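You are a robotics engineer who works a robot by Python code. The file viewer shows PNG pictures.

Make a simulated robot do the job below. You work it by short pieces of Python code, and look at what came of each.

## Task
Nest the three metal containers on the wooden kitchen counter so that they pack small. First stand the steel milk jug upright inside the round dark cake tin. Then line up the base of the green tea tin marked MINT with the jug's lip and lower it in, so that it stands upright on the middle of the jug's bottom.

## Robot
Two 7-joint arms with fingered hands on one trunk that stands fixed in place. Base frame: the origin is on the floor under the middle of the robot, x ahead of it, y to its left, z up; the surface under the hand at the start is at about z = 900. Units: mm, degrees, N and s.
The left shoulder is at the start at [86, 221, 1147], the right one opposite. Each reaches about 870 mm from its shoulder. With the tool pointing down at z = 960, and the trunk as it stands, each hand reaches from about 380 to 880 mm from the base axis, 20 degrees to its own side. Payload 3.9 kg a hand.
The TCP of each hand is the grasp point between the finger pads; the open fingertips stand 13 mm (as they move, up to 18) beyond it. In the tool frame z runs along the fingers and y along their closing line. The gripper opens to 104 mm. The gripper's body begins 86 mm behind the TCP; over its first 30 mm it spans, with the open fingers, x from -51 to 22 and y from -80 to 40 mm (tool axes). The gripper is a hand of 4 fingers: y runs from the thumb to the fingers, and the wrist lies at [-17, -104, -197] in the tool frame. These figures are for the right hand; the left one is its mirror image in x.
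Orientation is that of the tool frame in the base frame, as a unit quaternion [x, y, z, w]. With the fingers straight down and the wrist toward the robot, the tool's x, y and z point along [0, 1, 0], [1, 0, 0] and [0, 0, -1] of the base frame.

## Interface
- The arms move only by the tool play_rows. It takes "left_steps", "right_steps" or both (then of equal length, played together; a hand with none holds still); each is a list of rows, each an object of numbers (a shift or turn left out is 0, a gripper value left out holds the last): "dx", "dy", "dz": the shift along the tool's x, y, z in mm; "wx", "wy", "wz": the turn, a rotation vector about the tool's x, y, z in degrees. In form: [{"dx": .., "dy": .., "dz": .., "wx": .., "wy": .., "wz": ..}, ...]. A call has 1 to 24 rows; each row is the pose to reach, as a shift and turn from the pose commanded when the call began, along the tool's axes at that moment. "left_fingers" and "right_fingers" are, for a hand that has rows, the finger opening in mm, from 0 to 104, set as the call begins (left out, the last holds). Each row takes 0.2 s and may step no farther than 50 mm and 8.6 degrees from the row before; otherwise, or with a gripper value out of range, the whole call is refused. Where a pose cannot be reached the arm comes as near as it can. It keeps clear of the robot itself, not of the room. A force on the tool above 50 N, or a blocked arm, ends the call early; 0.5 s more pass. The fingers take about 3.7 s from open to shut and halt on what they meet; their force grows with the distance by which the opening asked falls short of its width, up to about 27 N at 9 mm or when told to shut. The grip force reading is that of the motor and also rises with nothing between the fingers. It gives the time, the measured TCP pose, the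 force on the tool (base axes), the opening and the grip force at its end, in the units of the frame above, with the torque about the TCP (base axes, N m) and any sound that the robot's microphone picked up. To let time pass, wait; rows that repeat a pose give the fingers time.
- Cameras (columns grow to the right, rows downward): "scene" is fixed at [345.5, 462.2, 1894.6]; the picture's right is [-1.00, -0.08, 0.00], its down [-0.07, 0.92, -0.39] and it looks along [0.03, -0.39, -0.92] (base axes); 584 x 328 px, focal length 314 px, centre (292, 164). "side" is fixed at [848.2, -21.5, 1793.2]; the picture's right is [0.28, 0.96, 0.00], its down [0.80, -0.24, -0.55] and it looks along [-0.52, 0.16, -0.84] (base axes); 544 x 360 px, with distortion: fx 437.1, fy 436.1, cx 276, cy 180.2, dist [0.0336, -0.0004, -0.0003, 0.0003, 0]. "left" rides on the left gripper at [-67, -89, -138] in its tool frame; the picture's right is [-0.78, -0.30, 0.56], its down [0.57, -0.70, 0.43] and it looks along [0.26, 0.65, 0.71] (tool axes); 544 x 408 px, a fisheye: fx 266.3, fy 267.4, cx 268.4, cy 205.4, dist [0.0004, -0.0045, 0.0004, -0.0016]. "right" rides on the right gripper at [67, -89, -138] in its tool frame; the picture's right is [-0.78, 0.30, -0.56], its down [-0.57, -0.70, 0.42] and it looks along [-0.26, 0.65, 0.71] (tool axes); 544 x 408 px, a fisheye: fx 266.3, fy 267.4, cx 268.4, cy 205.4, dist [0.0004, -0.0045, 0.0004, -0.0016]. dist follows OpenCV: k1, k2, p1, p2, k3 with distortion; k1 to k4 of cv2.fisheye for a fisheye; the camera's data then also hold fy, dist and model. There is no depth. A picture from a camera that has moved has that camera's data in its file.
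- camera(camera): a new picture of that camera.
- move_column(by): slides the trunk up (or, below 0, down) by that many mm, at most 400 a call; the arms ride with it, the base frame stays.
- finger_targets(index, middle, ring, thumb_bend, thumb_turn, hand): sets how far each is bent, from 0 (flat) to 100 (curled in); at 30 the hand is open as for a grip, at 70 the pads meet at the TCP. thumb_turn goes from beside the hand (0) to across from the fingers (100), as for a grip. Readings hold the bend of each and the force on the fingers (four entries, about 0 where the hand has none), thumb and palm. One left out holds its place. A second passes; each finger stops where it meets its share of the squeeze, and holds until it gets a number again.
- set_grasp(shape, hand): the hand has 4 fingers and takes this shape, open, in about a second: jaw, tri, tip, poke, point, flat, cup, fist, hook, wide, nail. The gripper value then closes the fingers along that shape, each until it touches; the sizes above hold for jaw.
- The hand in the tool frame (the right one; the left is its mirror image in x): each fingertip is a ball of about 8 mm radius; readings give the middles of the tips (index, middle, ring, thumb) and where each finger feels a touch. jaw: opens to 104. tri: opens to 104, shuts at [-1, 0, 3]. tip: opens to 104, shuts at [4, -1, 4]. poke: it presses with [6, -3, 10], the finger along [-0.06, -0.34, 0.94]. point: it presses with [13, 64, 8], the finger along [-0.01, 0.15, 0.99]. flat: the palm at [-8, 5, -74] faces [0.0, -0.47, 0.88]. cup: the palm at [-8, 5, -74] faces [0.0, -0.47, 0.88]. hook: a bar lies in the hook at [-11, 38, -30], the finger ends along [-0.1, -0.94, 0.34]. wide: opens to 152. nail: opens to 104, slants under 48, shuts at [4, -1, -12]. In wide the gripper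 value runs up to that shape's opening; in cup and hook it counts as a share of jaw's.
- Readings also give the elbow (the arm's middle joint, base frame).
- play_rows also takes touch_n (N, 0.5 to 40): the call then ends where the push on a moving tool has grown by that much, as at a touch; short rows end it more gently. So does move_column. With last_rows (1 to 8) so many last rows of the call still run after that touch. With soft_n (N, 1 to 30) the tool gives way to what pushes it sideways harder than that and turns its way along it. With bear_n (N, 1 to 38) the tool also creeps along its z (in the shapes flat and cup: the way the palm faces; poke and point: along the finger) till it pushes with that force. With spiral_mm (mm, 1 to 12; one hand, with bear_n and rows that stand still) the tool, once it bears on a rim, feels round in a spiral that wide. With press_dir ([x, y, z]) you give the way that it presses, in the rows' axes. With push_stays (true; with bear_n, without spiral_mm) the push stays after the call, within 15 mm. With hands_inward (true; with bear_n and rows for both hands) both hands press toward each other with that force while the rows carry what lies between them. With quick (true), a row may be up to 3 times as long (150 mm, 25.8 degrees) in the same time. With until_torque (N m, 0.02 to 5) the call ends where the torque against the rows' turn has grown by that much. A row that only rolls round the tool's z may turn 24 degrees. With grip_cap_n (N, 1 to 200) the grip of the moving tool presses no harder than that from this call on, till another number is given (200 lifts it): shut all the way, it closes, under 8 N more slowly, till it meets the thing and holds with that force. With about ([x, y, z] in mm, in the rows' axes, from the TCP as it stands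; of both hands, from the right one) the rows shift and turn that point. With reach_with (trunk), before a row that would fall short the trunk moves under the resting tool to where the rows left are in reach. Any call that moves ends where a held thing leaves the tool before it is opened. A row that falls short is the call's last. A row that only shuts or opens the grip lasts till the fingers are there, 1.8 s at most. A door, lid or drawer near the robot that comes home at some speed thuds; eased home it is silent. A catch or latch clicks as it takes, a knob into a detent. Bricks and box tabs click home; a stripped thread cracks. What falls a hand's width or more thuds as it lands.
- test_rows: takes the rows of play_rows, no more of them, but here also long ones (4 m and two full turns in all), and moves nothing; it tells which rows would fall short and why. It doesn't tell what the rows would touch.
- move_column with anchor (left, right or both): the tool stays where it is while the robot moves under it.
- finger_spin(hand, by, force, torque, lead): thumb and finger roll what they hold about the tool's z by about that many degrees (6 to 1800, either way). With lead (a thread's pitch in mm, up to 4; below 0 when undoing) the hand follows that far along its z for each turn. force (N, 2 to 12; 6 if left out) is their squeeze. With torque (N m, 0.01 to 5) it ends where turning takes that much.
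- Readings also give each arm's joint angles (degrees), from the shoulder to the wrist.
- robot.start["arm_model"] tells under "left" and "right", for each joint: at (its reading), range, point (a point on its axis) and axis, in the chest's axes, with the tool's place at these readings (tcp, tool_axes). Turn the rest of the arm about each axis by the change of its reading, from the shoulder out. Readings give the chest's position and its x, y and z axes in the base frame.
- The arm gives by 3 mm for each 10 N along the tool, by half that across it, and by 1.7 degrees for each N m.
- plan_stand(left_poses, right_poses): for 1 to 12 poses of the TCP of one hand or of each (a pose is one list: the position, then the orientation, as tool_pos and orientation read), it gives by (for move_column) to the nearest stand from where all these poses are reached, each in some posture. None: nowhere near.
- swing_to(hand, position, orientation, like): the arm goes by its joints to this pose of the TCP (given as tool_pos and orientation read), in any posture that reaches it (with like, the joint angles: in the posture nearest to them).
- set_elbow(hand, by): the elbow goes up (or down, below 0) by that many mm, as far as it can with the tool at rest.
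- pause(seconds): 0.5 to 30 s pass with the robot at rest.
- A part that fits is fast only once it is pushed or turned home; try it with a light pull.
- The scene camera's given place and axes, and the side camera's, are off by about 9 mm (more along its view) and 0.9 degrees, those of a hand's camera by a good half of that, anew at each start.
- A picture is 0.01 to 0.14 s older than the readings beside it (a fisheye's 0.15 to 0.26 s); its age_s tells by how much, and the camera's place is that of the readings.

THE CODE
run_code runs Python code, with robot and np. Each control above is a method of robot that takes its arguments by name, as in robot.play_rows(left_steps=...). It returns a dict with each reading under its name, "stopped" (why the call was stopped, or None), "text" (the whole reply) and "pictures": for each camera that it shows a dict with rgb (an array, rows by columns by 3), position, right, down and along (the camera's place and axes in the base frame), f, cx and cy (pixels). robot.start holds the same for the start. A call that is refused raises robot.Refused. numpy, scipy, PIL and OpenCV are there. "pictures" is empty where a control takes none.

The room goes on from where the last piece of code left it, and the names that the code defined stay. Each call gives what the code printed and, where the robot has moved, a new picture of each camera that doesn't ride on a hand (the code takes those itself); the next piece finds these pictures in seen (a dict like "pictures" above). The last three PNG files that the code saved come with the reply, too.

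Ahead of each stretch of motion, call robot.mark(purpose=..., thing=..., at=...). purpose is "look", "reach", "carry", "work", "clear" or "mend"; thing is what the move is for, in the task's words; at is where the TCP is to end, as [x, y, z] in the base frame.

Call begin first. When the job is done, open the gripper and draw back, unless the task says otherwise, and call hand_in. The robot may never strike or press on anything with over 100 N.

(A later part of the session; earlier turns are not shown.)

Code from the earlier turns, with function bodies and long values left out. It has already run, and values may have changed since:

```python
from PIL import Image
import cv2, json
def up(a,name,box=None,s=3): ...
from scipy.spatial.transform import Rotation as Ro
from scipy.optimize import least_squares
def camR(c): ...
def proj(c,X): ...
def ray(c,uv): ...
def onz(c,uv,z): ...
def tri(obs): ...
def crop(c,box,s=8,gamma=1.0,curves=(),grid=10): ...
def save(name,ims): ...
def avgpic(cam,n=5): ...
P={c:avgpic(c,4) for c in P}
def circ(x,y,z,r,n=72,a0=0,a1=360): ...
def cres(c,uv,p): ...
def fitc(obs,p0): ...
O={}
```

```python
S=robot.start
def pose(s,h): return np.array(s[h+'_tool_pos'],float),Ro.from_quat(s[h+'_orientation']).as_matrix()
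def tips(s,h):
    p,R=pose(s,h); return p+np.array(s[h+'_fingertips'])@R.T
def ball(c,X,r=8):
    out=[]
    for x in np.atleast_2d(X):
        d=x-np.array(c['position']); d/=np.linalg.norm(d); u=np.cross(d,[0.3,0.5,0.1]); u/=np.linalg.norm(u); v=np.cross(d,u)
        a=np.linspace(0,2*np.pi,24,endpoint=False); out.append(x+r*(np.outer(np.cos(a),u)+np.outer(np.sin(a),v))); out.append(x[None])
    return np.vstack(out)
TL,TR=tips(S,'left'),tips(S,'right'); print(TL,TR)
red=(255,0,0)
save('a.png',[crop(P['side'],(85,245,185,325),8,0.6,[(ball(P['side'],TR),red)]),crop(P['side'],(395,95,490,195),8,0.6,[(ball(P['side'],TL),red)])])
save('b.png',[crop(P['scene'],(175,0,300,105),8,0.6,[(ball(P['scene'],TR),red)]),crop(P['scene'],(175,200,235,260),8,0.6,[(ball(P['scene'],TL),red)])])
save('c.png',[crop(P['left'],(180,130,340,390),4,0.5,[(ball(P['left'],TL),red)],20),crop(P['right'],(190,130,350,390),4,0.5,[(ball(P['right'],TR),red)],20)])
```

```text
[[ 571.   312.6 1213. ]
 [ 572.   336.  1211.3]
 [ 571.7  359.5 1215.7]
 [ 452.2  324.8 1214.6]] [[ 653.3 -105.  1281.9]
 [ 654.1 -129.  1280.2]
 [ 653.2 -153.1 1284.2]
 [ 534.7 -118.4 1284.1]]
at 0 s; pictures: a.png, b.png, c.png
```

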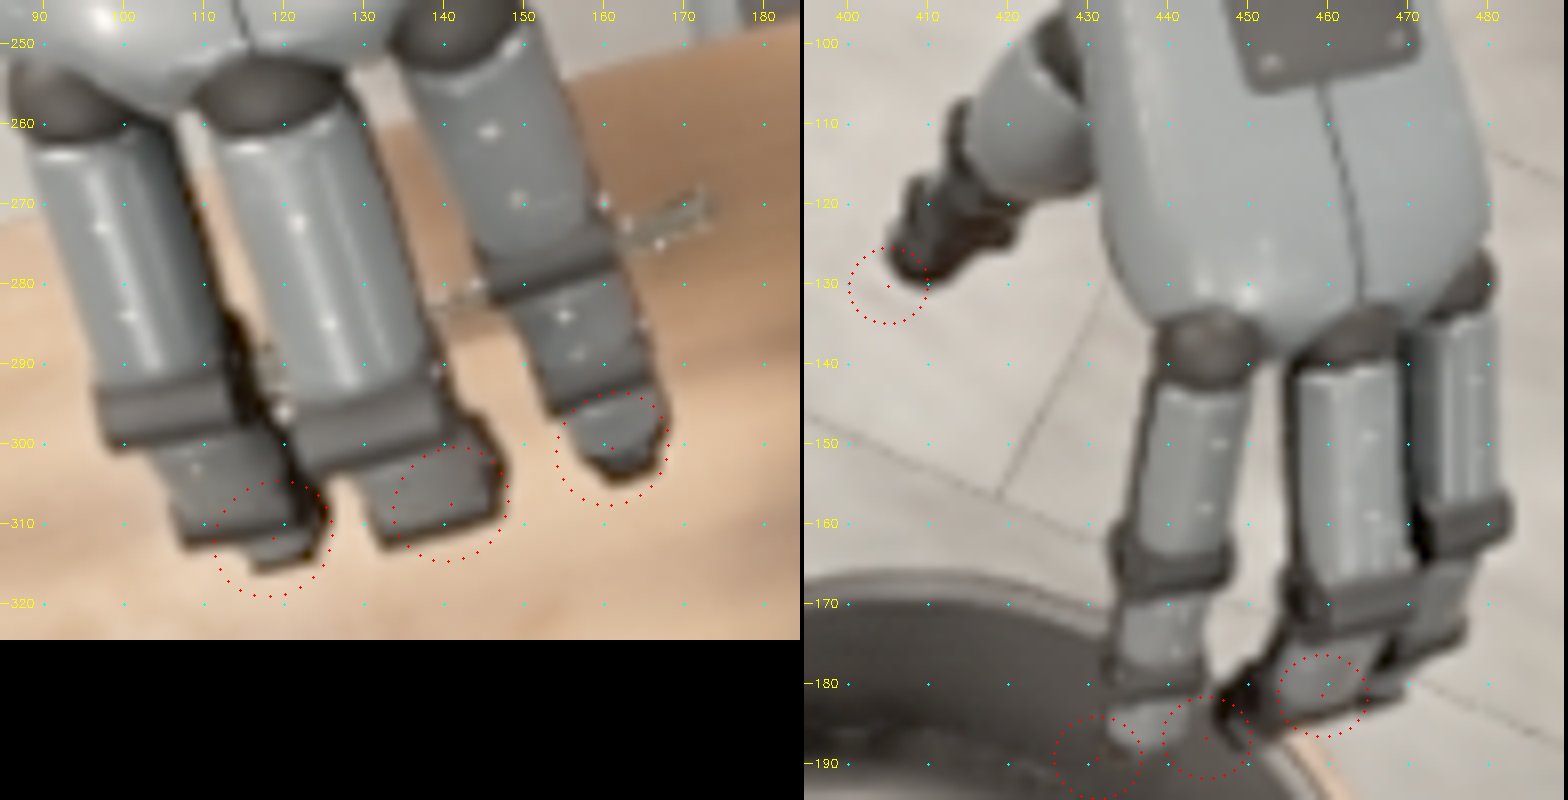

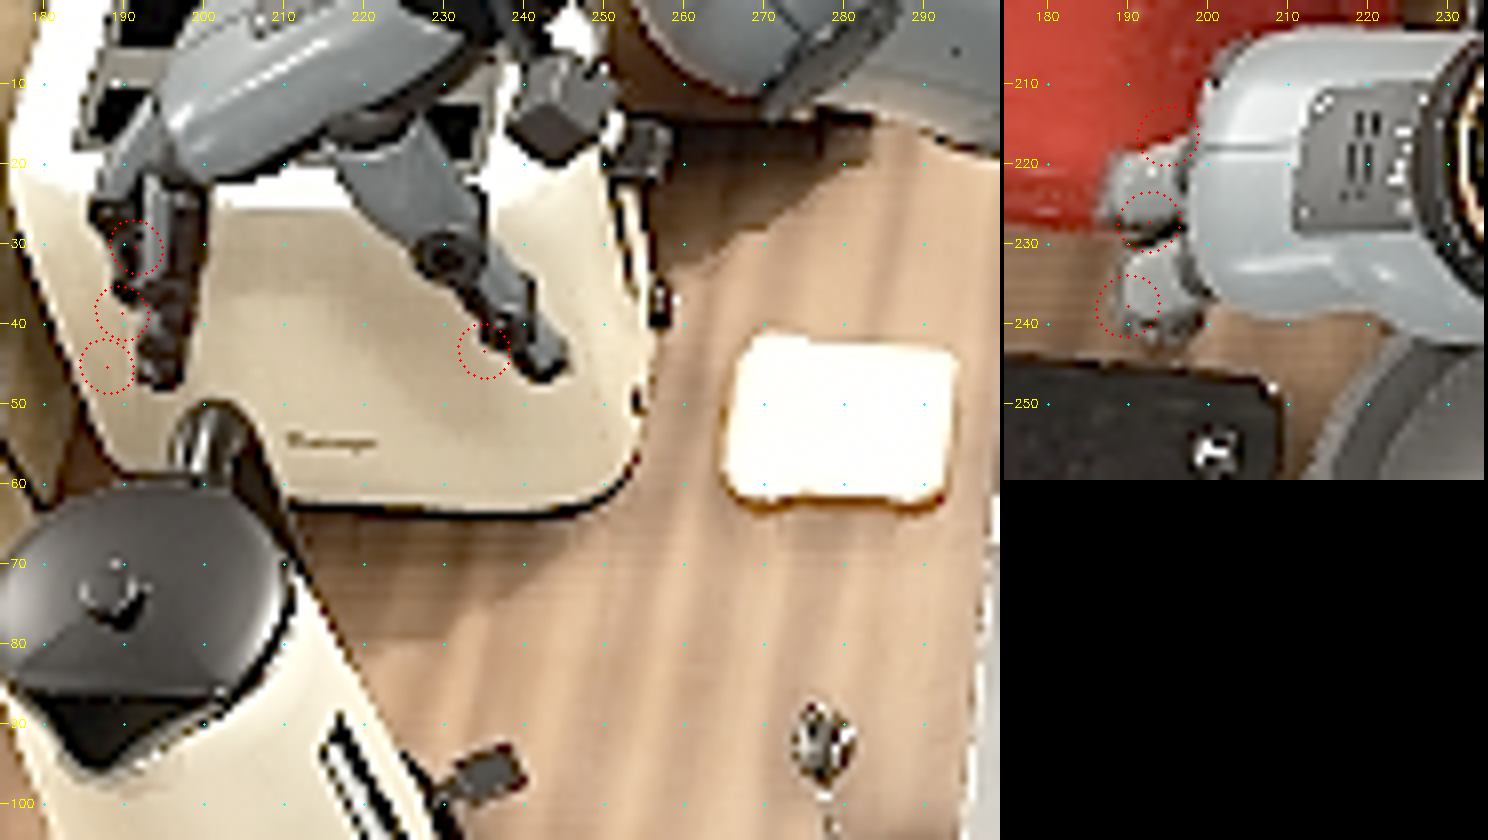

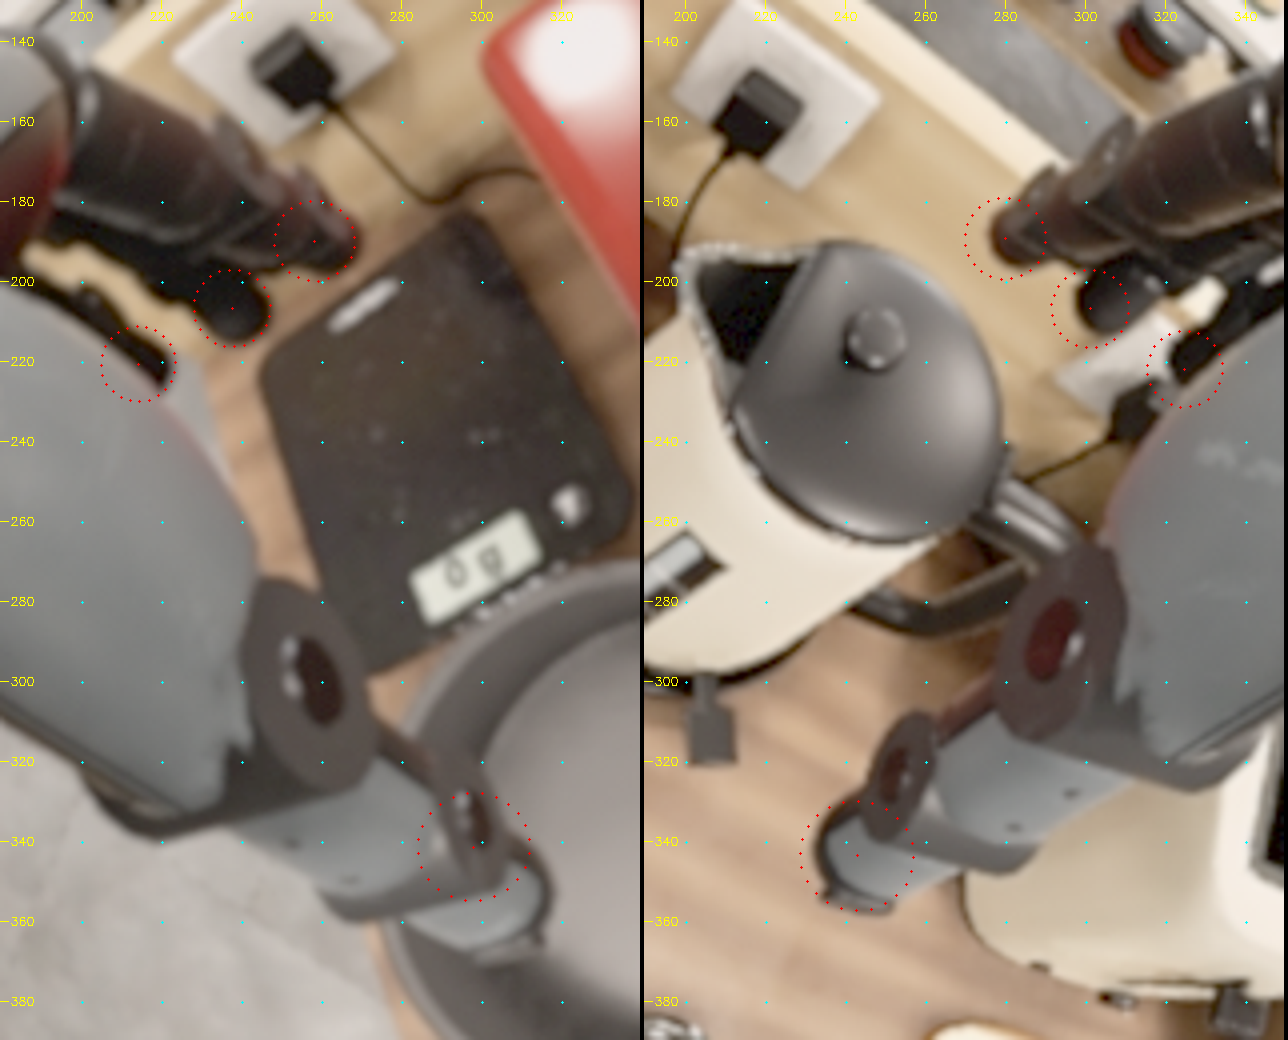

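```python
save('a.png',[crop(P['side'],(320,240,544,360),7,0.8)])
save('b.png',[crop(P['right'],(0,60,280,408),4,0.8,grid=20)])
save('c.png',[crop(P['side'],(0,240,280,360),6,0.9)])
```

```text
at 0 s; pictures: a.png, b.png, c.png
```

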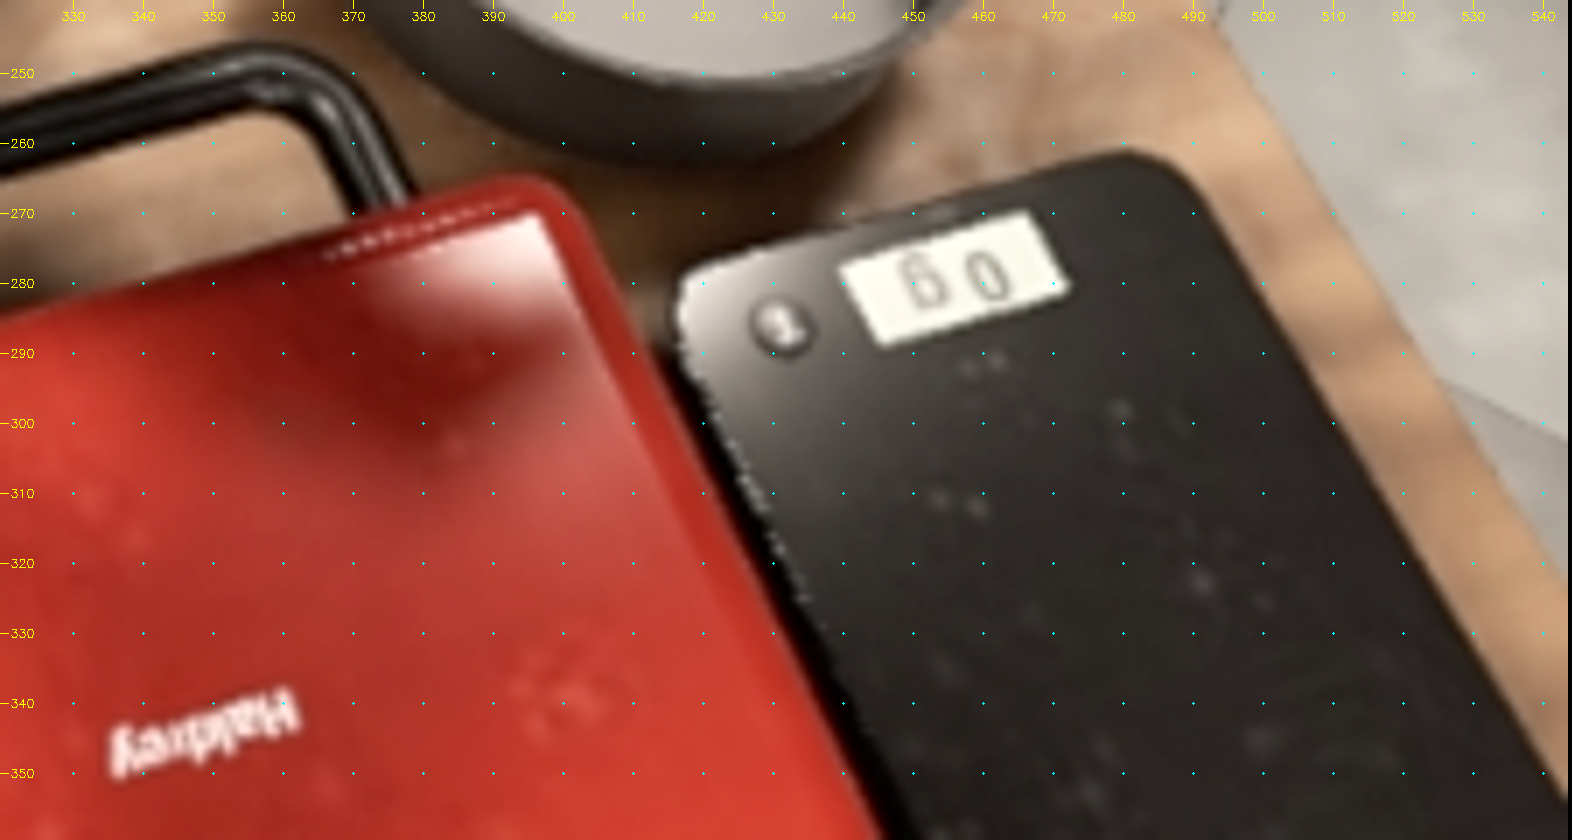

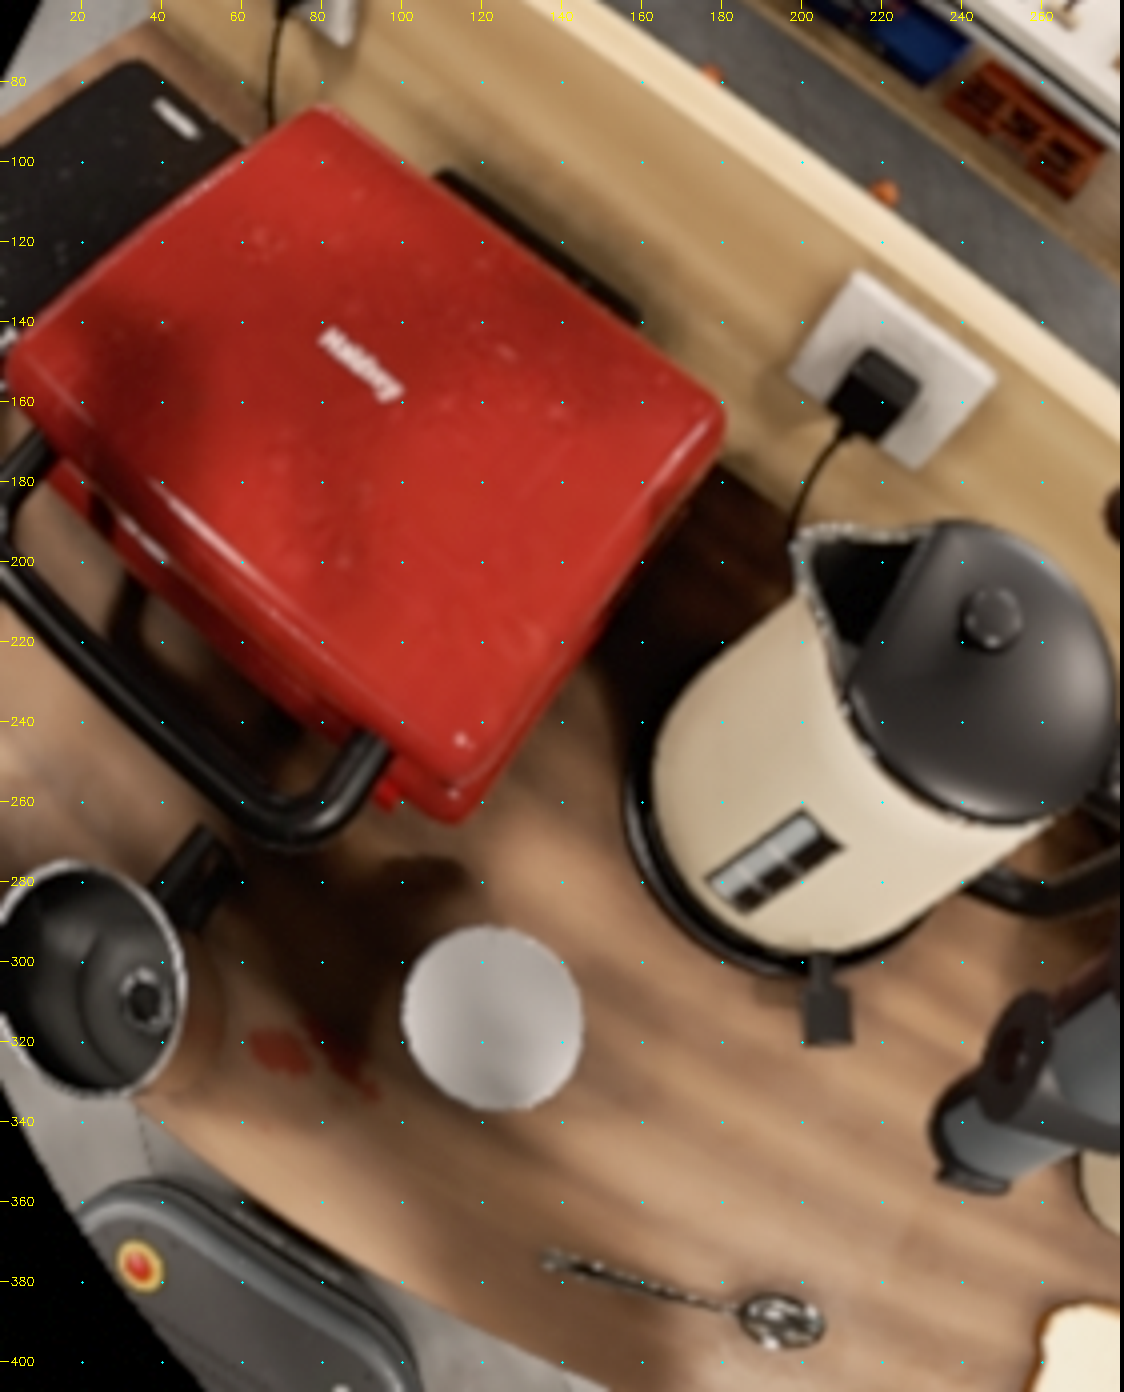

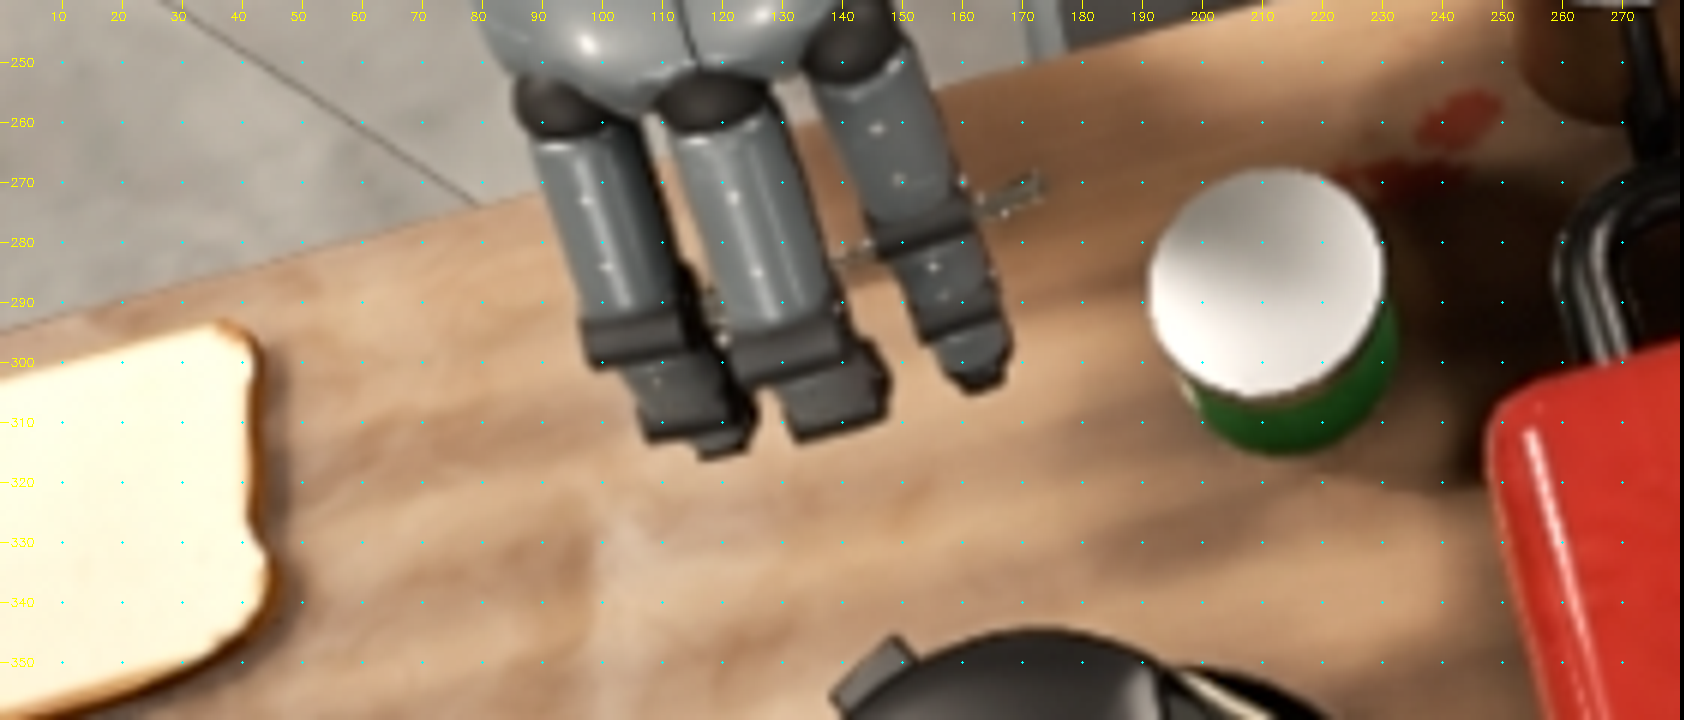

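```python
CAMS=['scene','side','left','right']
V={c:dict(P[c],cam=c) for c in CAMS}
def corr(c,d):
    R=camR(c); U,_,Vt=np.linalg.svd(R); R=U@Vt
    R2=Ro.from_rotvec(np.radians(d[:3])).as_matrix()@R
    o=dict(c); o['right'],o['down'],o['along']=R2; o['position']=np.array(c['position'])+d[3:]@R; return o
PT={ 'd1':{'left':(282,273.5),'scene':(191,286.7),'side':(472.7,281)},
 'd2':{'left':(309.3,257.2),'scene':(195,264.3),'side':(445.5,289.3)},
 'd3':{'left':(314.7,268.3),'scene':(203.3,264.8),'side':(439,277.7)},
 'd4':{'left':(286.5,286),'scene':(199.3,287.4),'side':(466.3,269.5)},
 'T':{'left':(322,255.7),'scene':(201,256.3),'side':(431.5,286.3)},
 'logo':{'left':(388,124),'scene':(182,172),'side':(348.7,344.3),'right':(89.7,150.8)},
 'logo2':{'left':(270.5,205.8),'scene':(138.7,271),'right':(43.5,89)},
 'spoon':{'scene':(277.5,92.3),'right':(195,389.7)},
 'spend':{'scene':(280,121),'right':(134.5,374.5),'side':(174,270.3)},
 'stain':{'side':(242.7,259.7),'right':(69.5,322.5)},
 'sw':{'scene':(236,96.3),'right':(206.5,314),'left':(537,93)},
 'knob':{'scene':(188.3,73),'right':(247.7,213.5)},
 'estop':{'scene':(341,231),'right':(34.3,376),'left':(495.7,371.7)},
}
KN=[('side',TR[0],(162.3,298.5),1.5),('side',TR[2],(120,310),1.5),('side',TL[3],(409.5,126),1.5),('side',TL[0],(437.5,184.5),1.5),('side',TL[1],(450.5,183),1.5),
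('scene',TR[0],(194.5,45.5),1.2),('scene',TR[3],(242,44.3),1.2),
('left',TL[0],(261.5,189),2.5),('left',TL[1],(238,206),2.5),('left',TL[3],(304,353),3),('right',TR[0],(284,188),2.5),('right',TR[1],(306,204),2.5),('right',TR[3],(245,343),3)]
O['cake']['scene']=[(211,270),(285.7,267),(247,308.8),(222,243),(275,241),(220,296.5),(274,296.5)]
O['cake']['left']=[(340,269.5),(406.3,336),(383,285),(300,283.5),(395,377),(372,397.5),(290,392),(281,305)]
O['teab']={'side':[(213,315.5),(224,312.3),(231,303.5),(203,312.7)],'scene':[(255,144.5),(262,141),(247.5,141.5)],'left':[(537,182),(525,177.5)]}
O['jugb']={'side':[(268,260.3),(257,256.7),(283,256)],'right':[(56,312),(53,324),(53.5,300)]}
O['cakeb']={'side':[(418,263.7),(395,259.5),(378,249),(437,259.5)]}
C0={'jug':[448,78,1010,43],'tea':[538,-60,985,37],'cake':[470,390,970,110]}
BOT={'teab':'tea','jugb':'jug','cakeb':'cake'}
def BA(verbose=True):
    names=list(PT); cn=list(C0); bn=[b for b in BOT]
    x0=np.concatenate([np.zeros(24)]+[tri([(V[c],np.array(u)) for c,u in PT[n].items()])[0] for n in names]+[C0[k] for k in cn]+[[900.],np.zeros(len(bn))])
    def un(x):
        D={c:x[6*i:6*i+6] for i,c in enumerate(CAMS)}; o=24
        X={n:x[o+3*i:o+3*i+3] for i,n in enumerate(names)}; o+=3*len(names)
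        C={n:x[o+4*i:o+4*i+4] for i,n in enumerate(cn)}; o+=4*len(cn)
        return D,X,C,x[o],dict(zip(bn,x[o+1:]))
    def f(x,show=False):
        D,X,C,zt,dr=un(x); W={k:corr(v,D[v['cam']]) for k,v in V.items()}; r={}
        for c in CAMS:
            s=1 if c in('scene','side') else .6
            r['prior',c]=D[c]/(s*np.array([.55,.55,.55,5,5,8]))
        for n in names:
            for c,u in PT[n].items(): r[n,c]=(proj(W[c],X[n])[0]-u)/0.6
        for i,(c,Xk,u,s) in enumerate(KN): r['kn%d'%i,c]=(proj(W[c],Xk)[0]-u)/s
        for k in cn:
            for c,u in O[k].items(): r[k,c]=cres(W[c],np.array(u),C[k])/0.6
        for b in bn:
            p=C[BOT[b]].copy(); p[2]=zt; p[3]+=dr[b]; r[b,'dr']=np.array([(dr[b]+1)/2])
            for c,u in O[b].items(): r[b,c]=cres(W[c],np.array(u),p)/0.8
        r['zt','']=np.array([(zt-900)/5,(X['stain'][2]-zt)/0.5])
        if show:
            for k,v in r.items():
                if np.abs(v).max()>1.8: print(k,v.round(1))
        return np.concatenate(list(r.values()))
    r=least_squares(f,x0,loss='soft_l1',f_scale=2); f(r.x,verbose)
    sd=np.sqrt(np.diag(np.linalg.inv(r.jac.T@r.jac)))
    return un(r.x),un(sd)
np.set_printoptions(precision=2,suppress=True,linewidth=150)
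(D,X,C,zt,dr),sd=BA()
print(D,X,C,zt,dr,sd[2],sep='\n')
W={k:corr(v,D[v['cam']]) for k,v in V.items()}
```

```text
('prior', 'left') [ 0.   0.7  1.5 -0.5 -0.   2.5]
('prior', 'right') [ 2.  -0.   1.1 -0.8 -0.1 -0.1]
('cake', 'left') [-0.3 -0.5 -0.2 -0.7 -2.   0.9 -1.7 -0.5]
{'scene': array([-0.15,  0.69,  0.07, -6.08, -0.46,  4.65]), 'side': array([ 0.27,  0.02,  0.08, -3.94,  2.97,  9.33]), 'left': array([ 0.01,  0.22,  0.49, -1.61, -0.11, 11.95]), 'right': array([ 0.66, -0.  ,  0.36, -2.5 , -0.32, -0.33])}
{'d1': array([657.4 , 449.89, 916.52]), 'd2': array([657.7 , 387.72, 915.51]), 'd3': array([632.2 , 387.03, 915.52]), 'd4': array([631.31, 450.94, 914.7 ]), 'T': array([644.63, 363.5 , 917.31]), 'logo': array([ 719.37,  138.79, 1018.7 ]), 'logo2': array([821.08, 420.15, 914.09]), 'spoon': array([ 477.44, -248.87,  910.54]), 'spend': array([ 454.53, -134.94,  897.12]), 'stain': array([475.76,  10.28, 906.7 ]), 'sw': array([ 621.36, -199.48,  940.87]), 'knob': array([ 717.24, -129.25, 1143.94]), 'estop': array([144.32, 114.35, 256.55])}
{'jug': array([ 455.04,   75.51, 1008.37,   42.71]), 'tea': array([539.91, -63.59, 975.12,  37.32]), 'cake': array([490.09, 388.58, 974.05, 104.93])}
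906.7464464797572
{'teab': np.float64(-1.2470675291791828), 'jugb': np.float64(-1.5320140324365292), 'cakeb': np.float64(-1.9171141495865718)}
{'jug': array([1.19, 0.98, 2.17, 0.29]), 'tea': array([1.34, 1.12, 2.51, 0.3 ]), 'cake': array([1.39, 1.57, 2.7 , 0.58])}
at 0 s; pictures: none, as the robot has not moved
```

```python
from scipy.spatial.transform import Slerp
from scipy.interpolate import CubicSpline, PchipInterpolator
print('jug handle end',tri([(W['right'],(51,267.5)),(W['left'],(501,182.5)),(W['scene'],(247.5,158.3))]))
print('grill handle corner',tri([(W['right'],(72,266)),(W['left'],(498,168)),(W['scene'],(241.5,150.5)),(W['side'],(267,276))]))
print('grill handle corner2',tri([(W['left'],(402,242)),(W['side'],(360,251))]))
def Ryaw(d):
    a=np.radians(d); return np.array([[-np.sin(a),np.cos(a),0],[np.cos(a),np.sin(a),0],[0,0,-1]]).T
def rel(p0,R0,p,R):
    d=R0.T@(np.array(p)-p0); w=np.degrees(Ro.from_matrix(R0.T@R).as_rotvec())
    return dict(zip(['dx','dy','dz','wx','wy','wz'],[float(round(v,3)) for v in [*d,*w]]))
pL,RL=pose(S,'left'); pR,RR=pose(S,'right')
for yw in(-60,-75,-90):
    r=robot.test_rows(left_steps=[rel(pL,RL,p,Ryaw(y)) for p,y in [((455,75,1075),yw),((455,75,990),yw),((455,75,1100),yw),((490,389,1100),-30),((490,389,992),-30)]])
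    print(yw,r['text'])
for y0,y1 in((0,50),(20,60),(40,70)):
    r=robot.test_rows(right_steps=[rel(pR,RR,p,Ryaw(y)) for p,y in [((540,-64,1050),y0),((540,-64,970),y0),((540,-64,1100),y0),((490,389,1110),y1),((490,389,1015),y1)]])
    print(y0,y1,r['text'])
```

```text
jug handle end (array([531.77,  67.57, 997.59]), [array([ 0.2, -0.6]), array([-0.4, -0.1]), array([ 0.5, -0.1])])
grill handle corner (array([555.74,  42.9 , 987.44]), [array([ 0.4, -0.3]), array([ 0.9, -2.6]), array([0.6, 1.4]), array([-0.2,  0.2])])
grill handle corner2 (array([557.6 , 233.99, 985.31]), [array([ 1. , -0.1]), array([0.8, 0.1])])
-60 every row is in reach
left fingertips at the last pose, as now bent (base frame): [[534.0, 349.0, 990.0], [547.0, 368.0, 989.0], [559.0, 389.0, 993.0], [437.0, 419.0, 993.0]]
-75 every row is in reach
left fingertips at the last pose, as now bent (base frame): [[534.0, 349.0, 990.0], [547.0, 368.0, 989.0], [559.0, 389.0, 993.0], [437.0, 419.0, 993.0]]
-90 every row is in reach
left fingertips at the last pose, as now bent (base frame): [[534.0, 349.0, 990.0], [547.0, 368.0, 989.0], [559.0, 389.0, 993.0], [437.0, 419.0, 993.0]]
0 50 right hand would fall short: row 4, 5 (row 4: the arm would meet the robot's body; short by 41.0 mm and 5.0 degrees; no clear posture reaches the last pose from here; it does with the tool turned by [15.0, 1.0, 0.0] degrees about the base axes; with reach_with the robot looks for a place from which the rows are in reach)
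right fingertips at the last pose, as now bent (base frame): [[519.0, 442.0, 1012.0], [537.0, 428.0, 1011.0], [555.0, 411.0, 1015.0], [451.0, 343.0, 1014.0]]
20 60 right hand would fall short: row 4, 5 (row 4: the arm would meet the robot's body; short by 41.0 mm and 4.0 degrees; no clear posture reaches the last pose from here; it does with the tool turned by [14.0, 4.0, 0.0] degrees about the base axes; with reach_with the robot looks for a place from which the rows are in reach)
right fingertips at the last pose, as now bent (base frame): [[509.0, 446.0, 1012.0], [529.0, 435.0, 1011.0], [550.0, 422.0, 1015.0], [460.0, 337.0, 1014.0]]
40 70 right hand would fall short: row 4, 5 (row 4: the arm would meet the robot's body; short by 39.0 mm and 3.0 degrees; no clear posture reaches the last pose from here; it does with the tool turned by [14.0, -5.0, 0.0] degrees about the base axes; with reach_with the robot looks for a place from which the rows are in reach)
right fingertips at the last pose, as now bent (base frame): [[499.0, 448.0, 1012.0], [521.0, 441.0, 1011.0], [543.0, 432.0, 1015.0], [469.0, 332.0, 1014.0]]
at 0 s; pictures: scene, side
```

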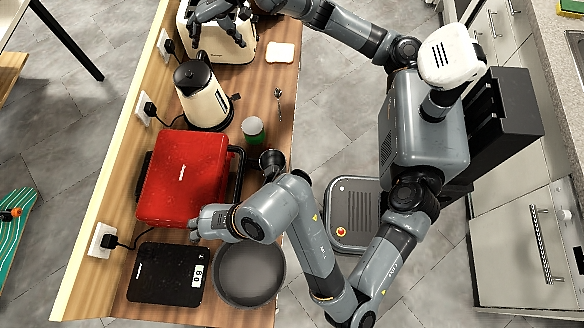

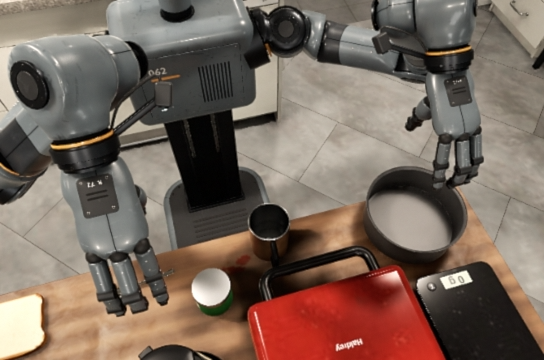

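```python
for yw in(-20,-40,-60,-80):
    r=robot.test_rows(left_steps=[rel(pL,RL,p,Ryaw(y)) for p,y in [((490,389,1060),-45),((500,100,1060),yw),((540,-64,1040),yw),((540,-64,968),yw),((540,-64,1100),yw),((490,389,1110),-45),((490,389,1015),-45)]])
    print(yw,r['text'])
print(r.keys())
save('a.png',[crop(P['scene'],(160,0,330,70),8,0.7)])
```

```text
-20 every row is in reach
left fingertips at the last pose, as now bent (base frame): [[523.0, 339.0, 1014.0], [540.0, 354.0, 1012.0], [557.0, 371.0, 1016.0], [447.0, 431.0, 1016.0]]
-40 every row is in reach
left fingertips at the last pose, as now bent (base frame): [[523.0, 339.0, 1014.0], [540.0, 354.0, 1012.0], [557.0, 371.0, 1016.0], [447.0, 431.0, 1016.0]]
-60 every row is in reach
left fingertips at the last pose, as now bent (base frame): [[523.0, 339.0, 1014.0], [540.0, 354.0, 1012.0], [557.0, 371.0, 1016.0], [447.0, 431.0, 1016.0]]
-80 every row is in reach
left fingertips at the last pose, as now bent (base frame): [[523.0, 339.0, 1014.0], [540.0, 354.0, 1012.0], [557.0, 371.0, 1016.0], [447.0, 431.0, 1016.0]]
dict_keys(['stopped', 'text', 'every row is in reach', 'left fingertips at the last pose, as now bent (base frame)', 'pictures'])
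at 0 s; pictures: scene, side, a.png
```

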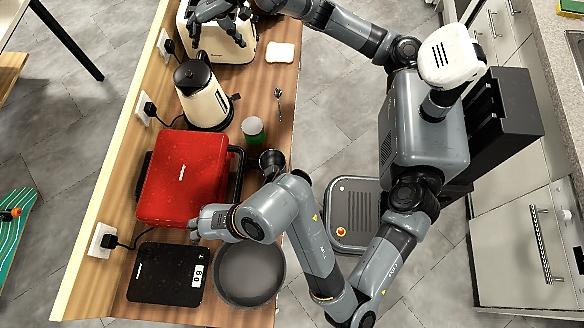

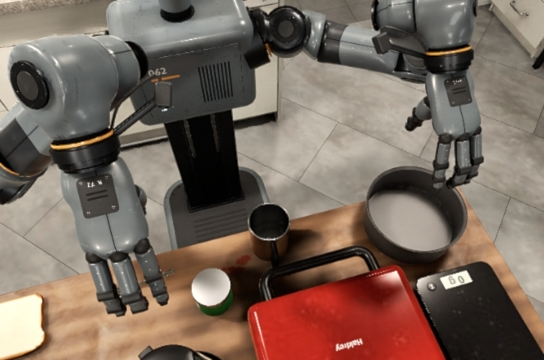

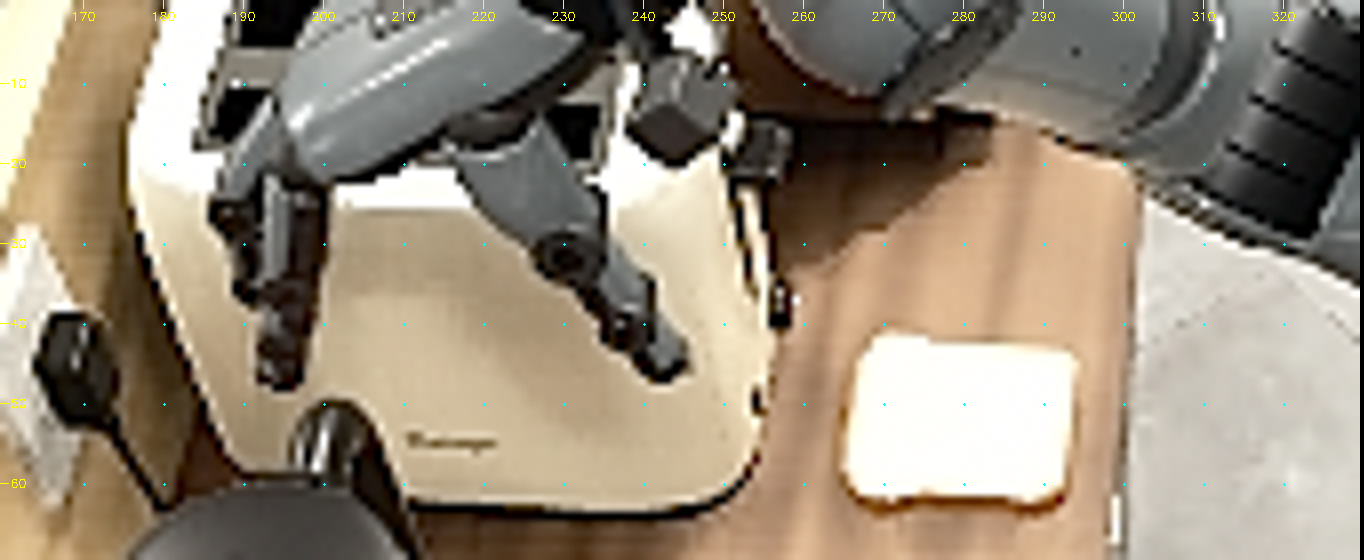

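```python
cmd={'p':pL.copy(),'R':Ryaw(0),'yaw':0.0}
def show(r):
    print('stopped',r['stopped'],'t',r.get('time_s'))
    for k,v in r.items():
        if k.startswith('left') or (not k.startswith('right') and k not in('text','pictures','stopped','time_s','chest axes','trunk travel left (down, up)')): print('  ',k,v)
def mkpath(wps,n,ease=True):
    A=np.array([[*cmd['p'],cmd['yaw']]]+[list(w) for w in wps],float)
    d=np.r_[0,np.cumsum(np.linalg.norm(np.diff(A*[1,1,1,2],axis=0),axis=1))]
    sp=PchipInterpolator(d/d[-1],A,axis=0)
    t=np.arange(1,n+1)/n
    if ease: t=0.3*t+0.7*(1-np.cos(np.pi*t))/2
    return sp(t)
def play(Q,test=False,**kw):
    rows=[rel(cmd['p'],cmd['R'],q[:3],Ryaw(q[3])) for q in Q]
    if test: print(robot.test_rows(left_steps=rows)['text']); return
    r=robot.play_rows(left_steps=rows,**kw)
    if r['stopped']:
        cmd['p']=np.array(r['left_tool_pos'],float)
    else:
        cmd['p']=np.array(Q[-1][:3],float); cmd['yaw']=float(Q[-1][3]); cmd['R']=Ryaw(cmd['yaw'])
    show(r); return r
robot.mark(purpose='reach',thing='steel milk jug',at=[455,75.5,995])
Q=mkpath([(470,140,1135,-58),(455,75.5,1055,-75)],14); print(Q)
r1=play(Q)
P1={c:avgpic(c,4) for c in CAMS}
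W1={c:corr(P1[c],D[c]) for c in CAMS}
def models(C,zt):
    return [(circ(*C['jug']),(255,0,0)),(circ(*C['tea']),(255,0,255)),(circ(*C['cake'],n=120),(0,0,255)),(circ(*C['tea'][:2],zt,C['tea'][3]-1),(255,128,0)),(circ(*C['jug'][:2],zt,C['jug'][3]-1.5),(255,128,0))]
save('a.png',[crop(W1['left'],(0,0,544,408),3,0.7,models(C,zt),grid=0)])
```

```text
[[ 510.15  315.05 1214.56   -3.18]
 [ 506.83  300.51 1212.39   -8.03]
 [ 502.51  281.59 1208.3   -14.3 ]
 [ 497.42  259.28 1201.61  -21.58]
 [ 491.8   234.76 1192.    -29.46]
 [ 485.95  209.23 1179.56  -37.48]
 [ 480.12  183.86 1164.91  -45.23]
 [ 474.54  159.66 1149.04  -52.39]
 [ 469.42  137.48 1133.09  -58.7 ]
 [ 464.96  118.26 1114.87  -64.  ]
 [ 461.28  102.42 1095.36  -68.23]
 [ 458.4    90.03 1077.71  -71.42]
 [ 456.3    81.08 1063.92  -73.65]
 [ 455.     75.5  1055.    -75.  ]]
stopped None t 3.3
   left_tool_pos [454.1, 75.0, 1056.2]
   left_orientation [0.992, 0.129, 0.0, 0.0]
   left_wrist_force [-1.1, -0.4, 0.1]
   left_wrist_torque [-0.01, 0.03, 0.0]
   left_grip_width 103.7
   left_gripper_force 0.2
   left_shape jaw
   left_bend [30.0, 30.0, 30.0, 30.0, 98.0]
   left_finger forces [0.0, 0.0, 0.0, 0.1, 0.0, 0.1]
   left_fingertips [[-11.9, 58.7, 2.5], [11.5, 59.7, 4.2], [35.0, 59.4, -0.2], [0.3, -60.1, 0.9]]
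   left_joint angles [46.4, 54.9, -19.0, 130.2, 93.1, -87.1, -1.5]
   left_elbow [274.4, 424.9, 1060.6]
   left joints allow a turn about the tool's z of [180.0, -200.0]
   chest position [0.6, 0.3, 1139.5]
at 3 s; pictures: scene, side, a.png
```

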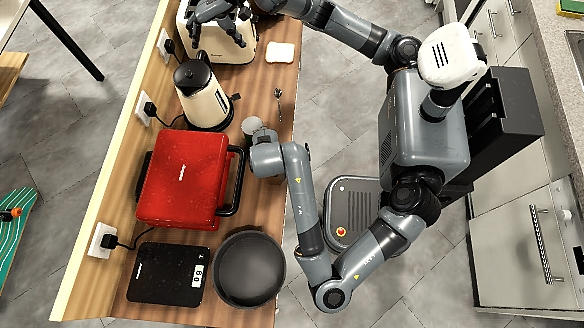

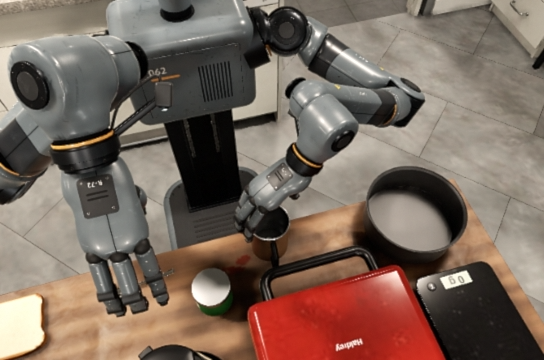

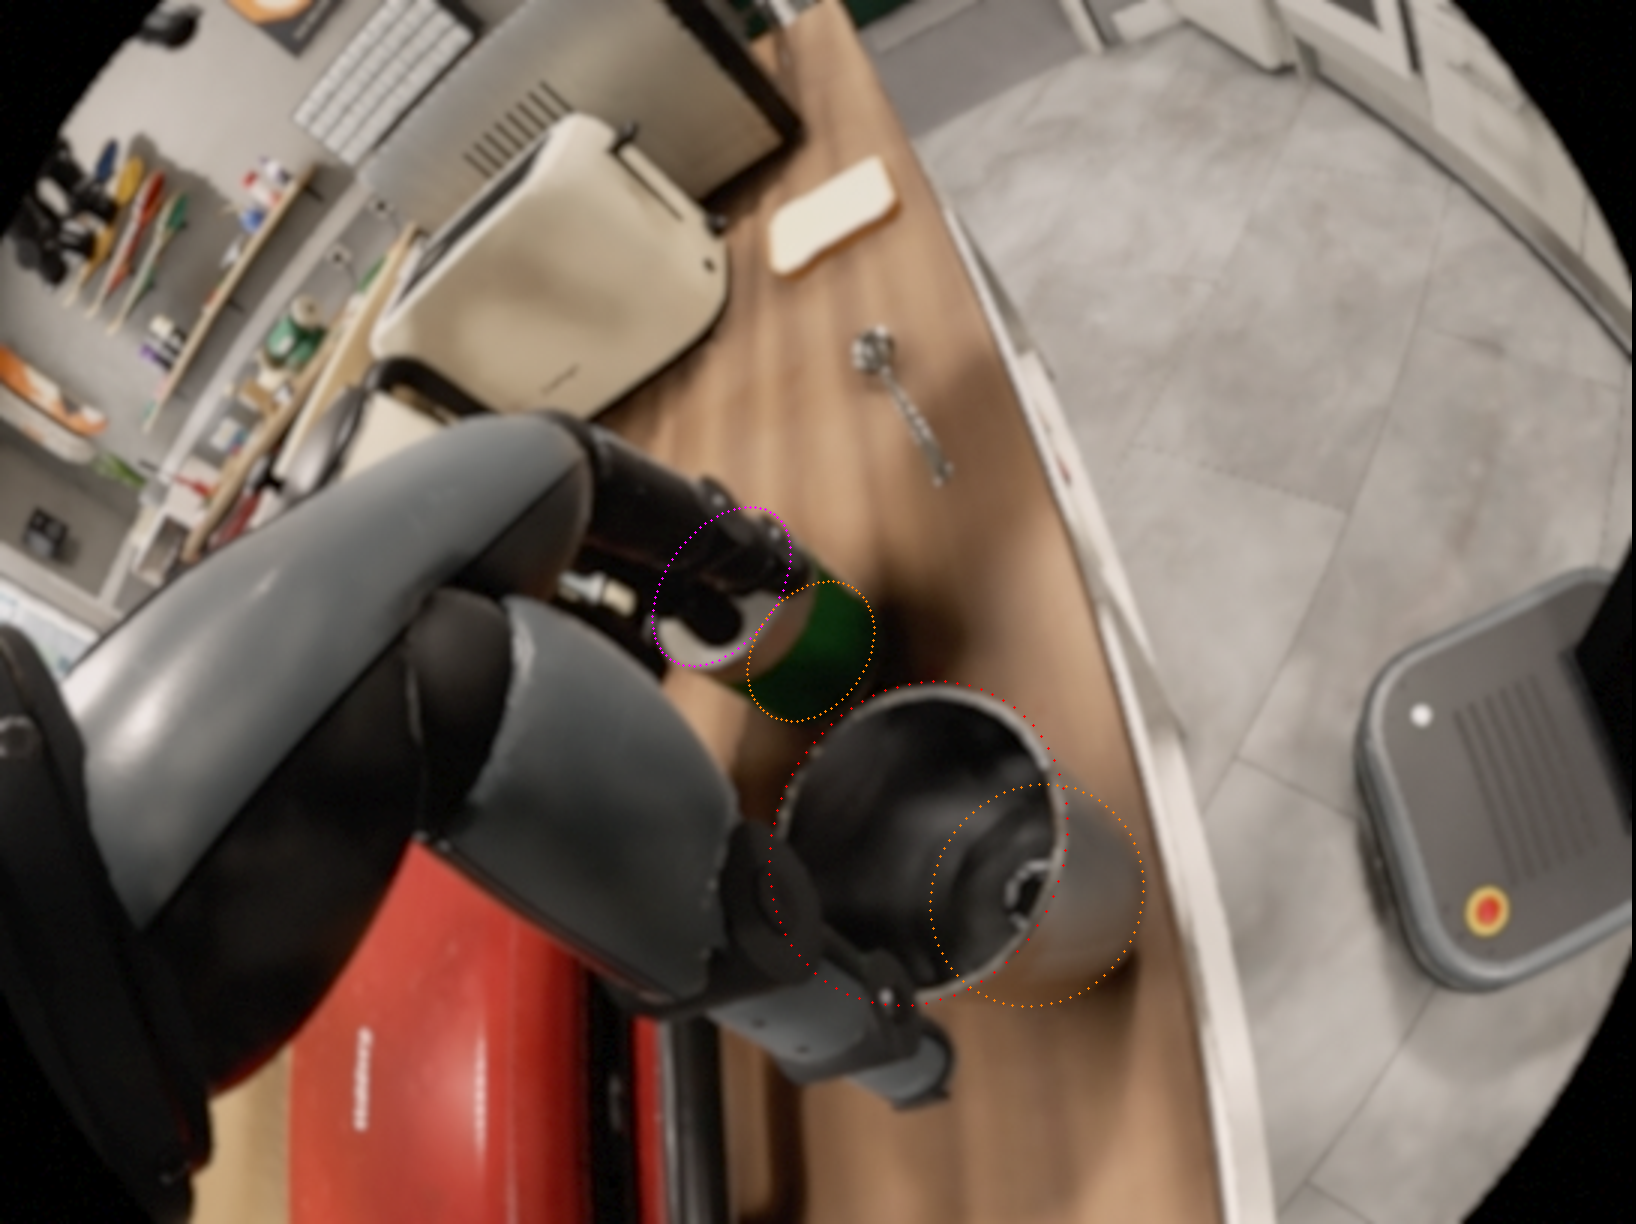

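```python
print({k:v for k,v in P1['left'].items() if k!='rgb'})
save('a.png',[crop(W1['left'],(240,215,395,345),9,0.6)])
save('b.png',[crop(W1['left'],(200,90,330,250),8,0.6)])
T1=tips(r1,'left')
save('c.png',[crop(W1['side'],(215,170,315,270),8,0.6,[(ball(W1['side'],T1),red)]),crop(W1['right'],(0,240,120,370),6,0.6,[(ball(W1['right'],T1),red)])])
```

```text
{'position': array([ 365.3,  144.2, 1193.7]), 'right': array([-0.83,  0.09, -0.56]), 'down': array([ 0.37,  0.83, -0.42]), 'along': array([ 0.42, -0.56, -0.71]), 'f': 266.3, 'cx': 268.4, 'cy': 205.4, 'fy': 267.4, 'dist': array([ 0., -0.,  0., -0.]), 'model': 'fisheye', 'age_s': 0.243}
at 3 s; pictures: a.png, b.png, c.png
```

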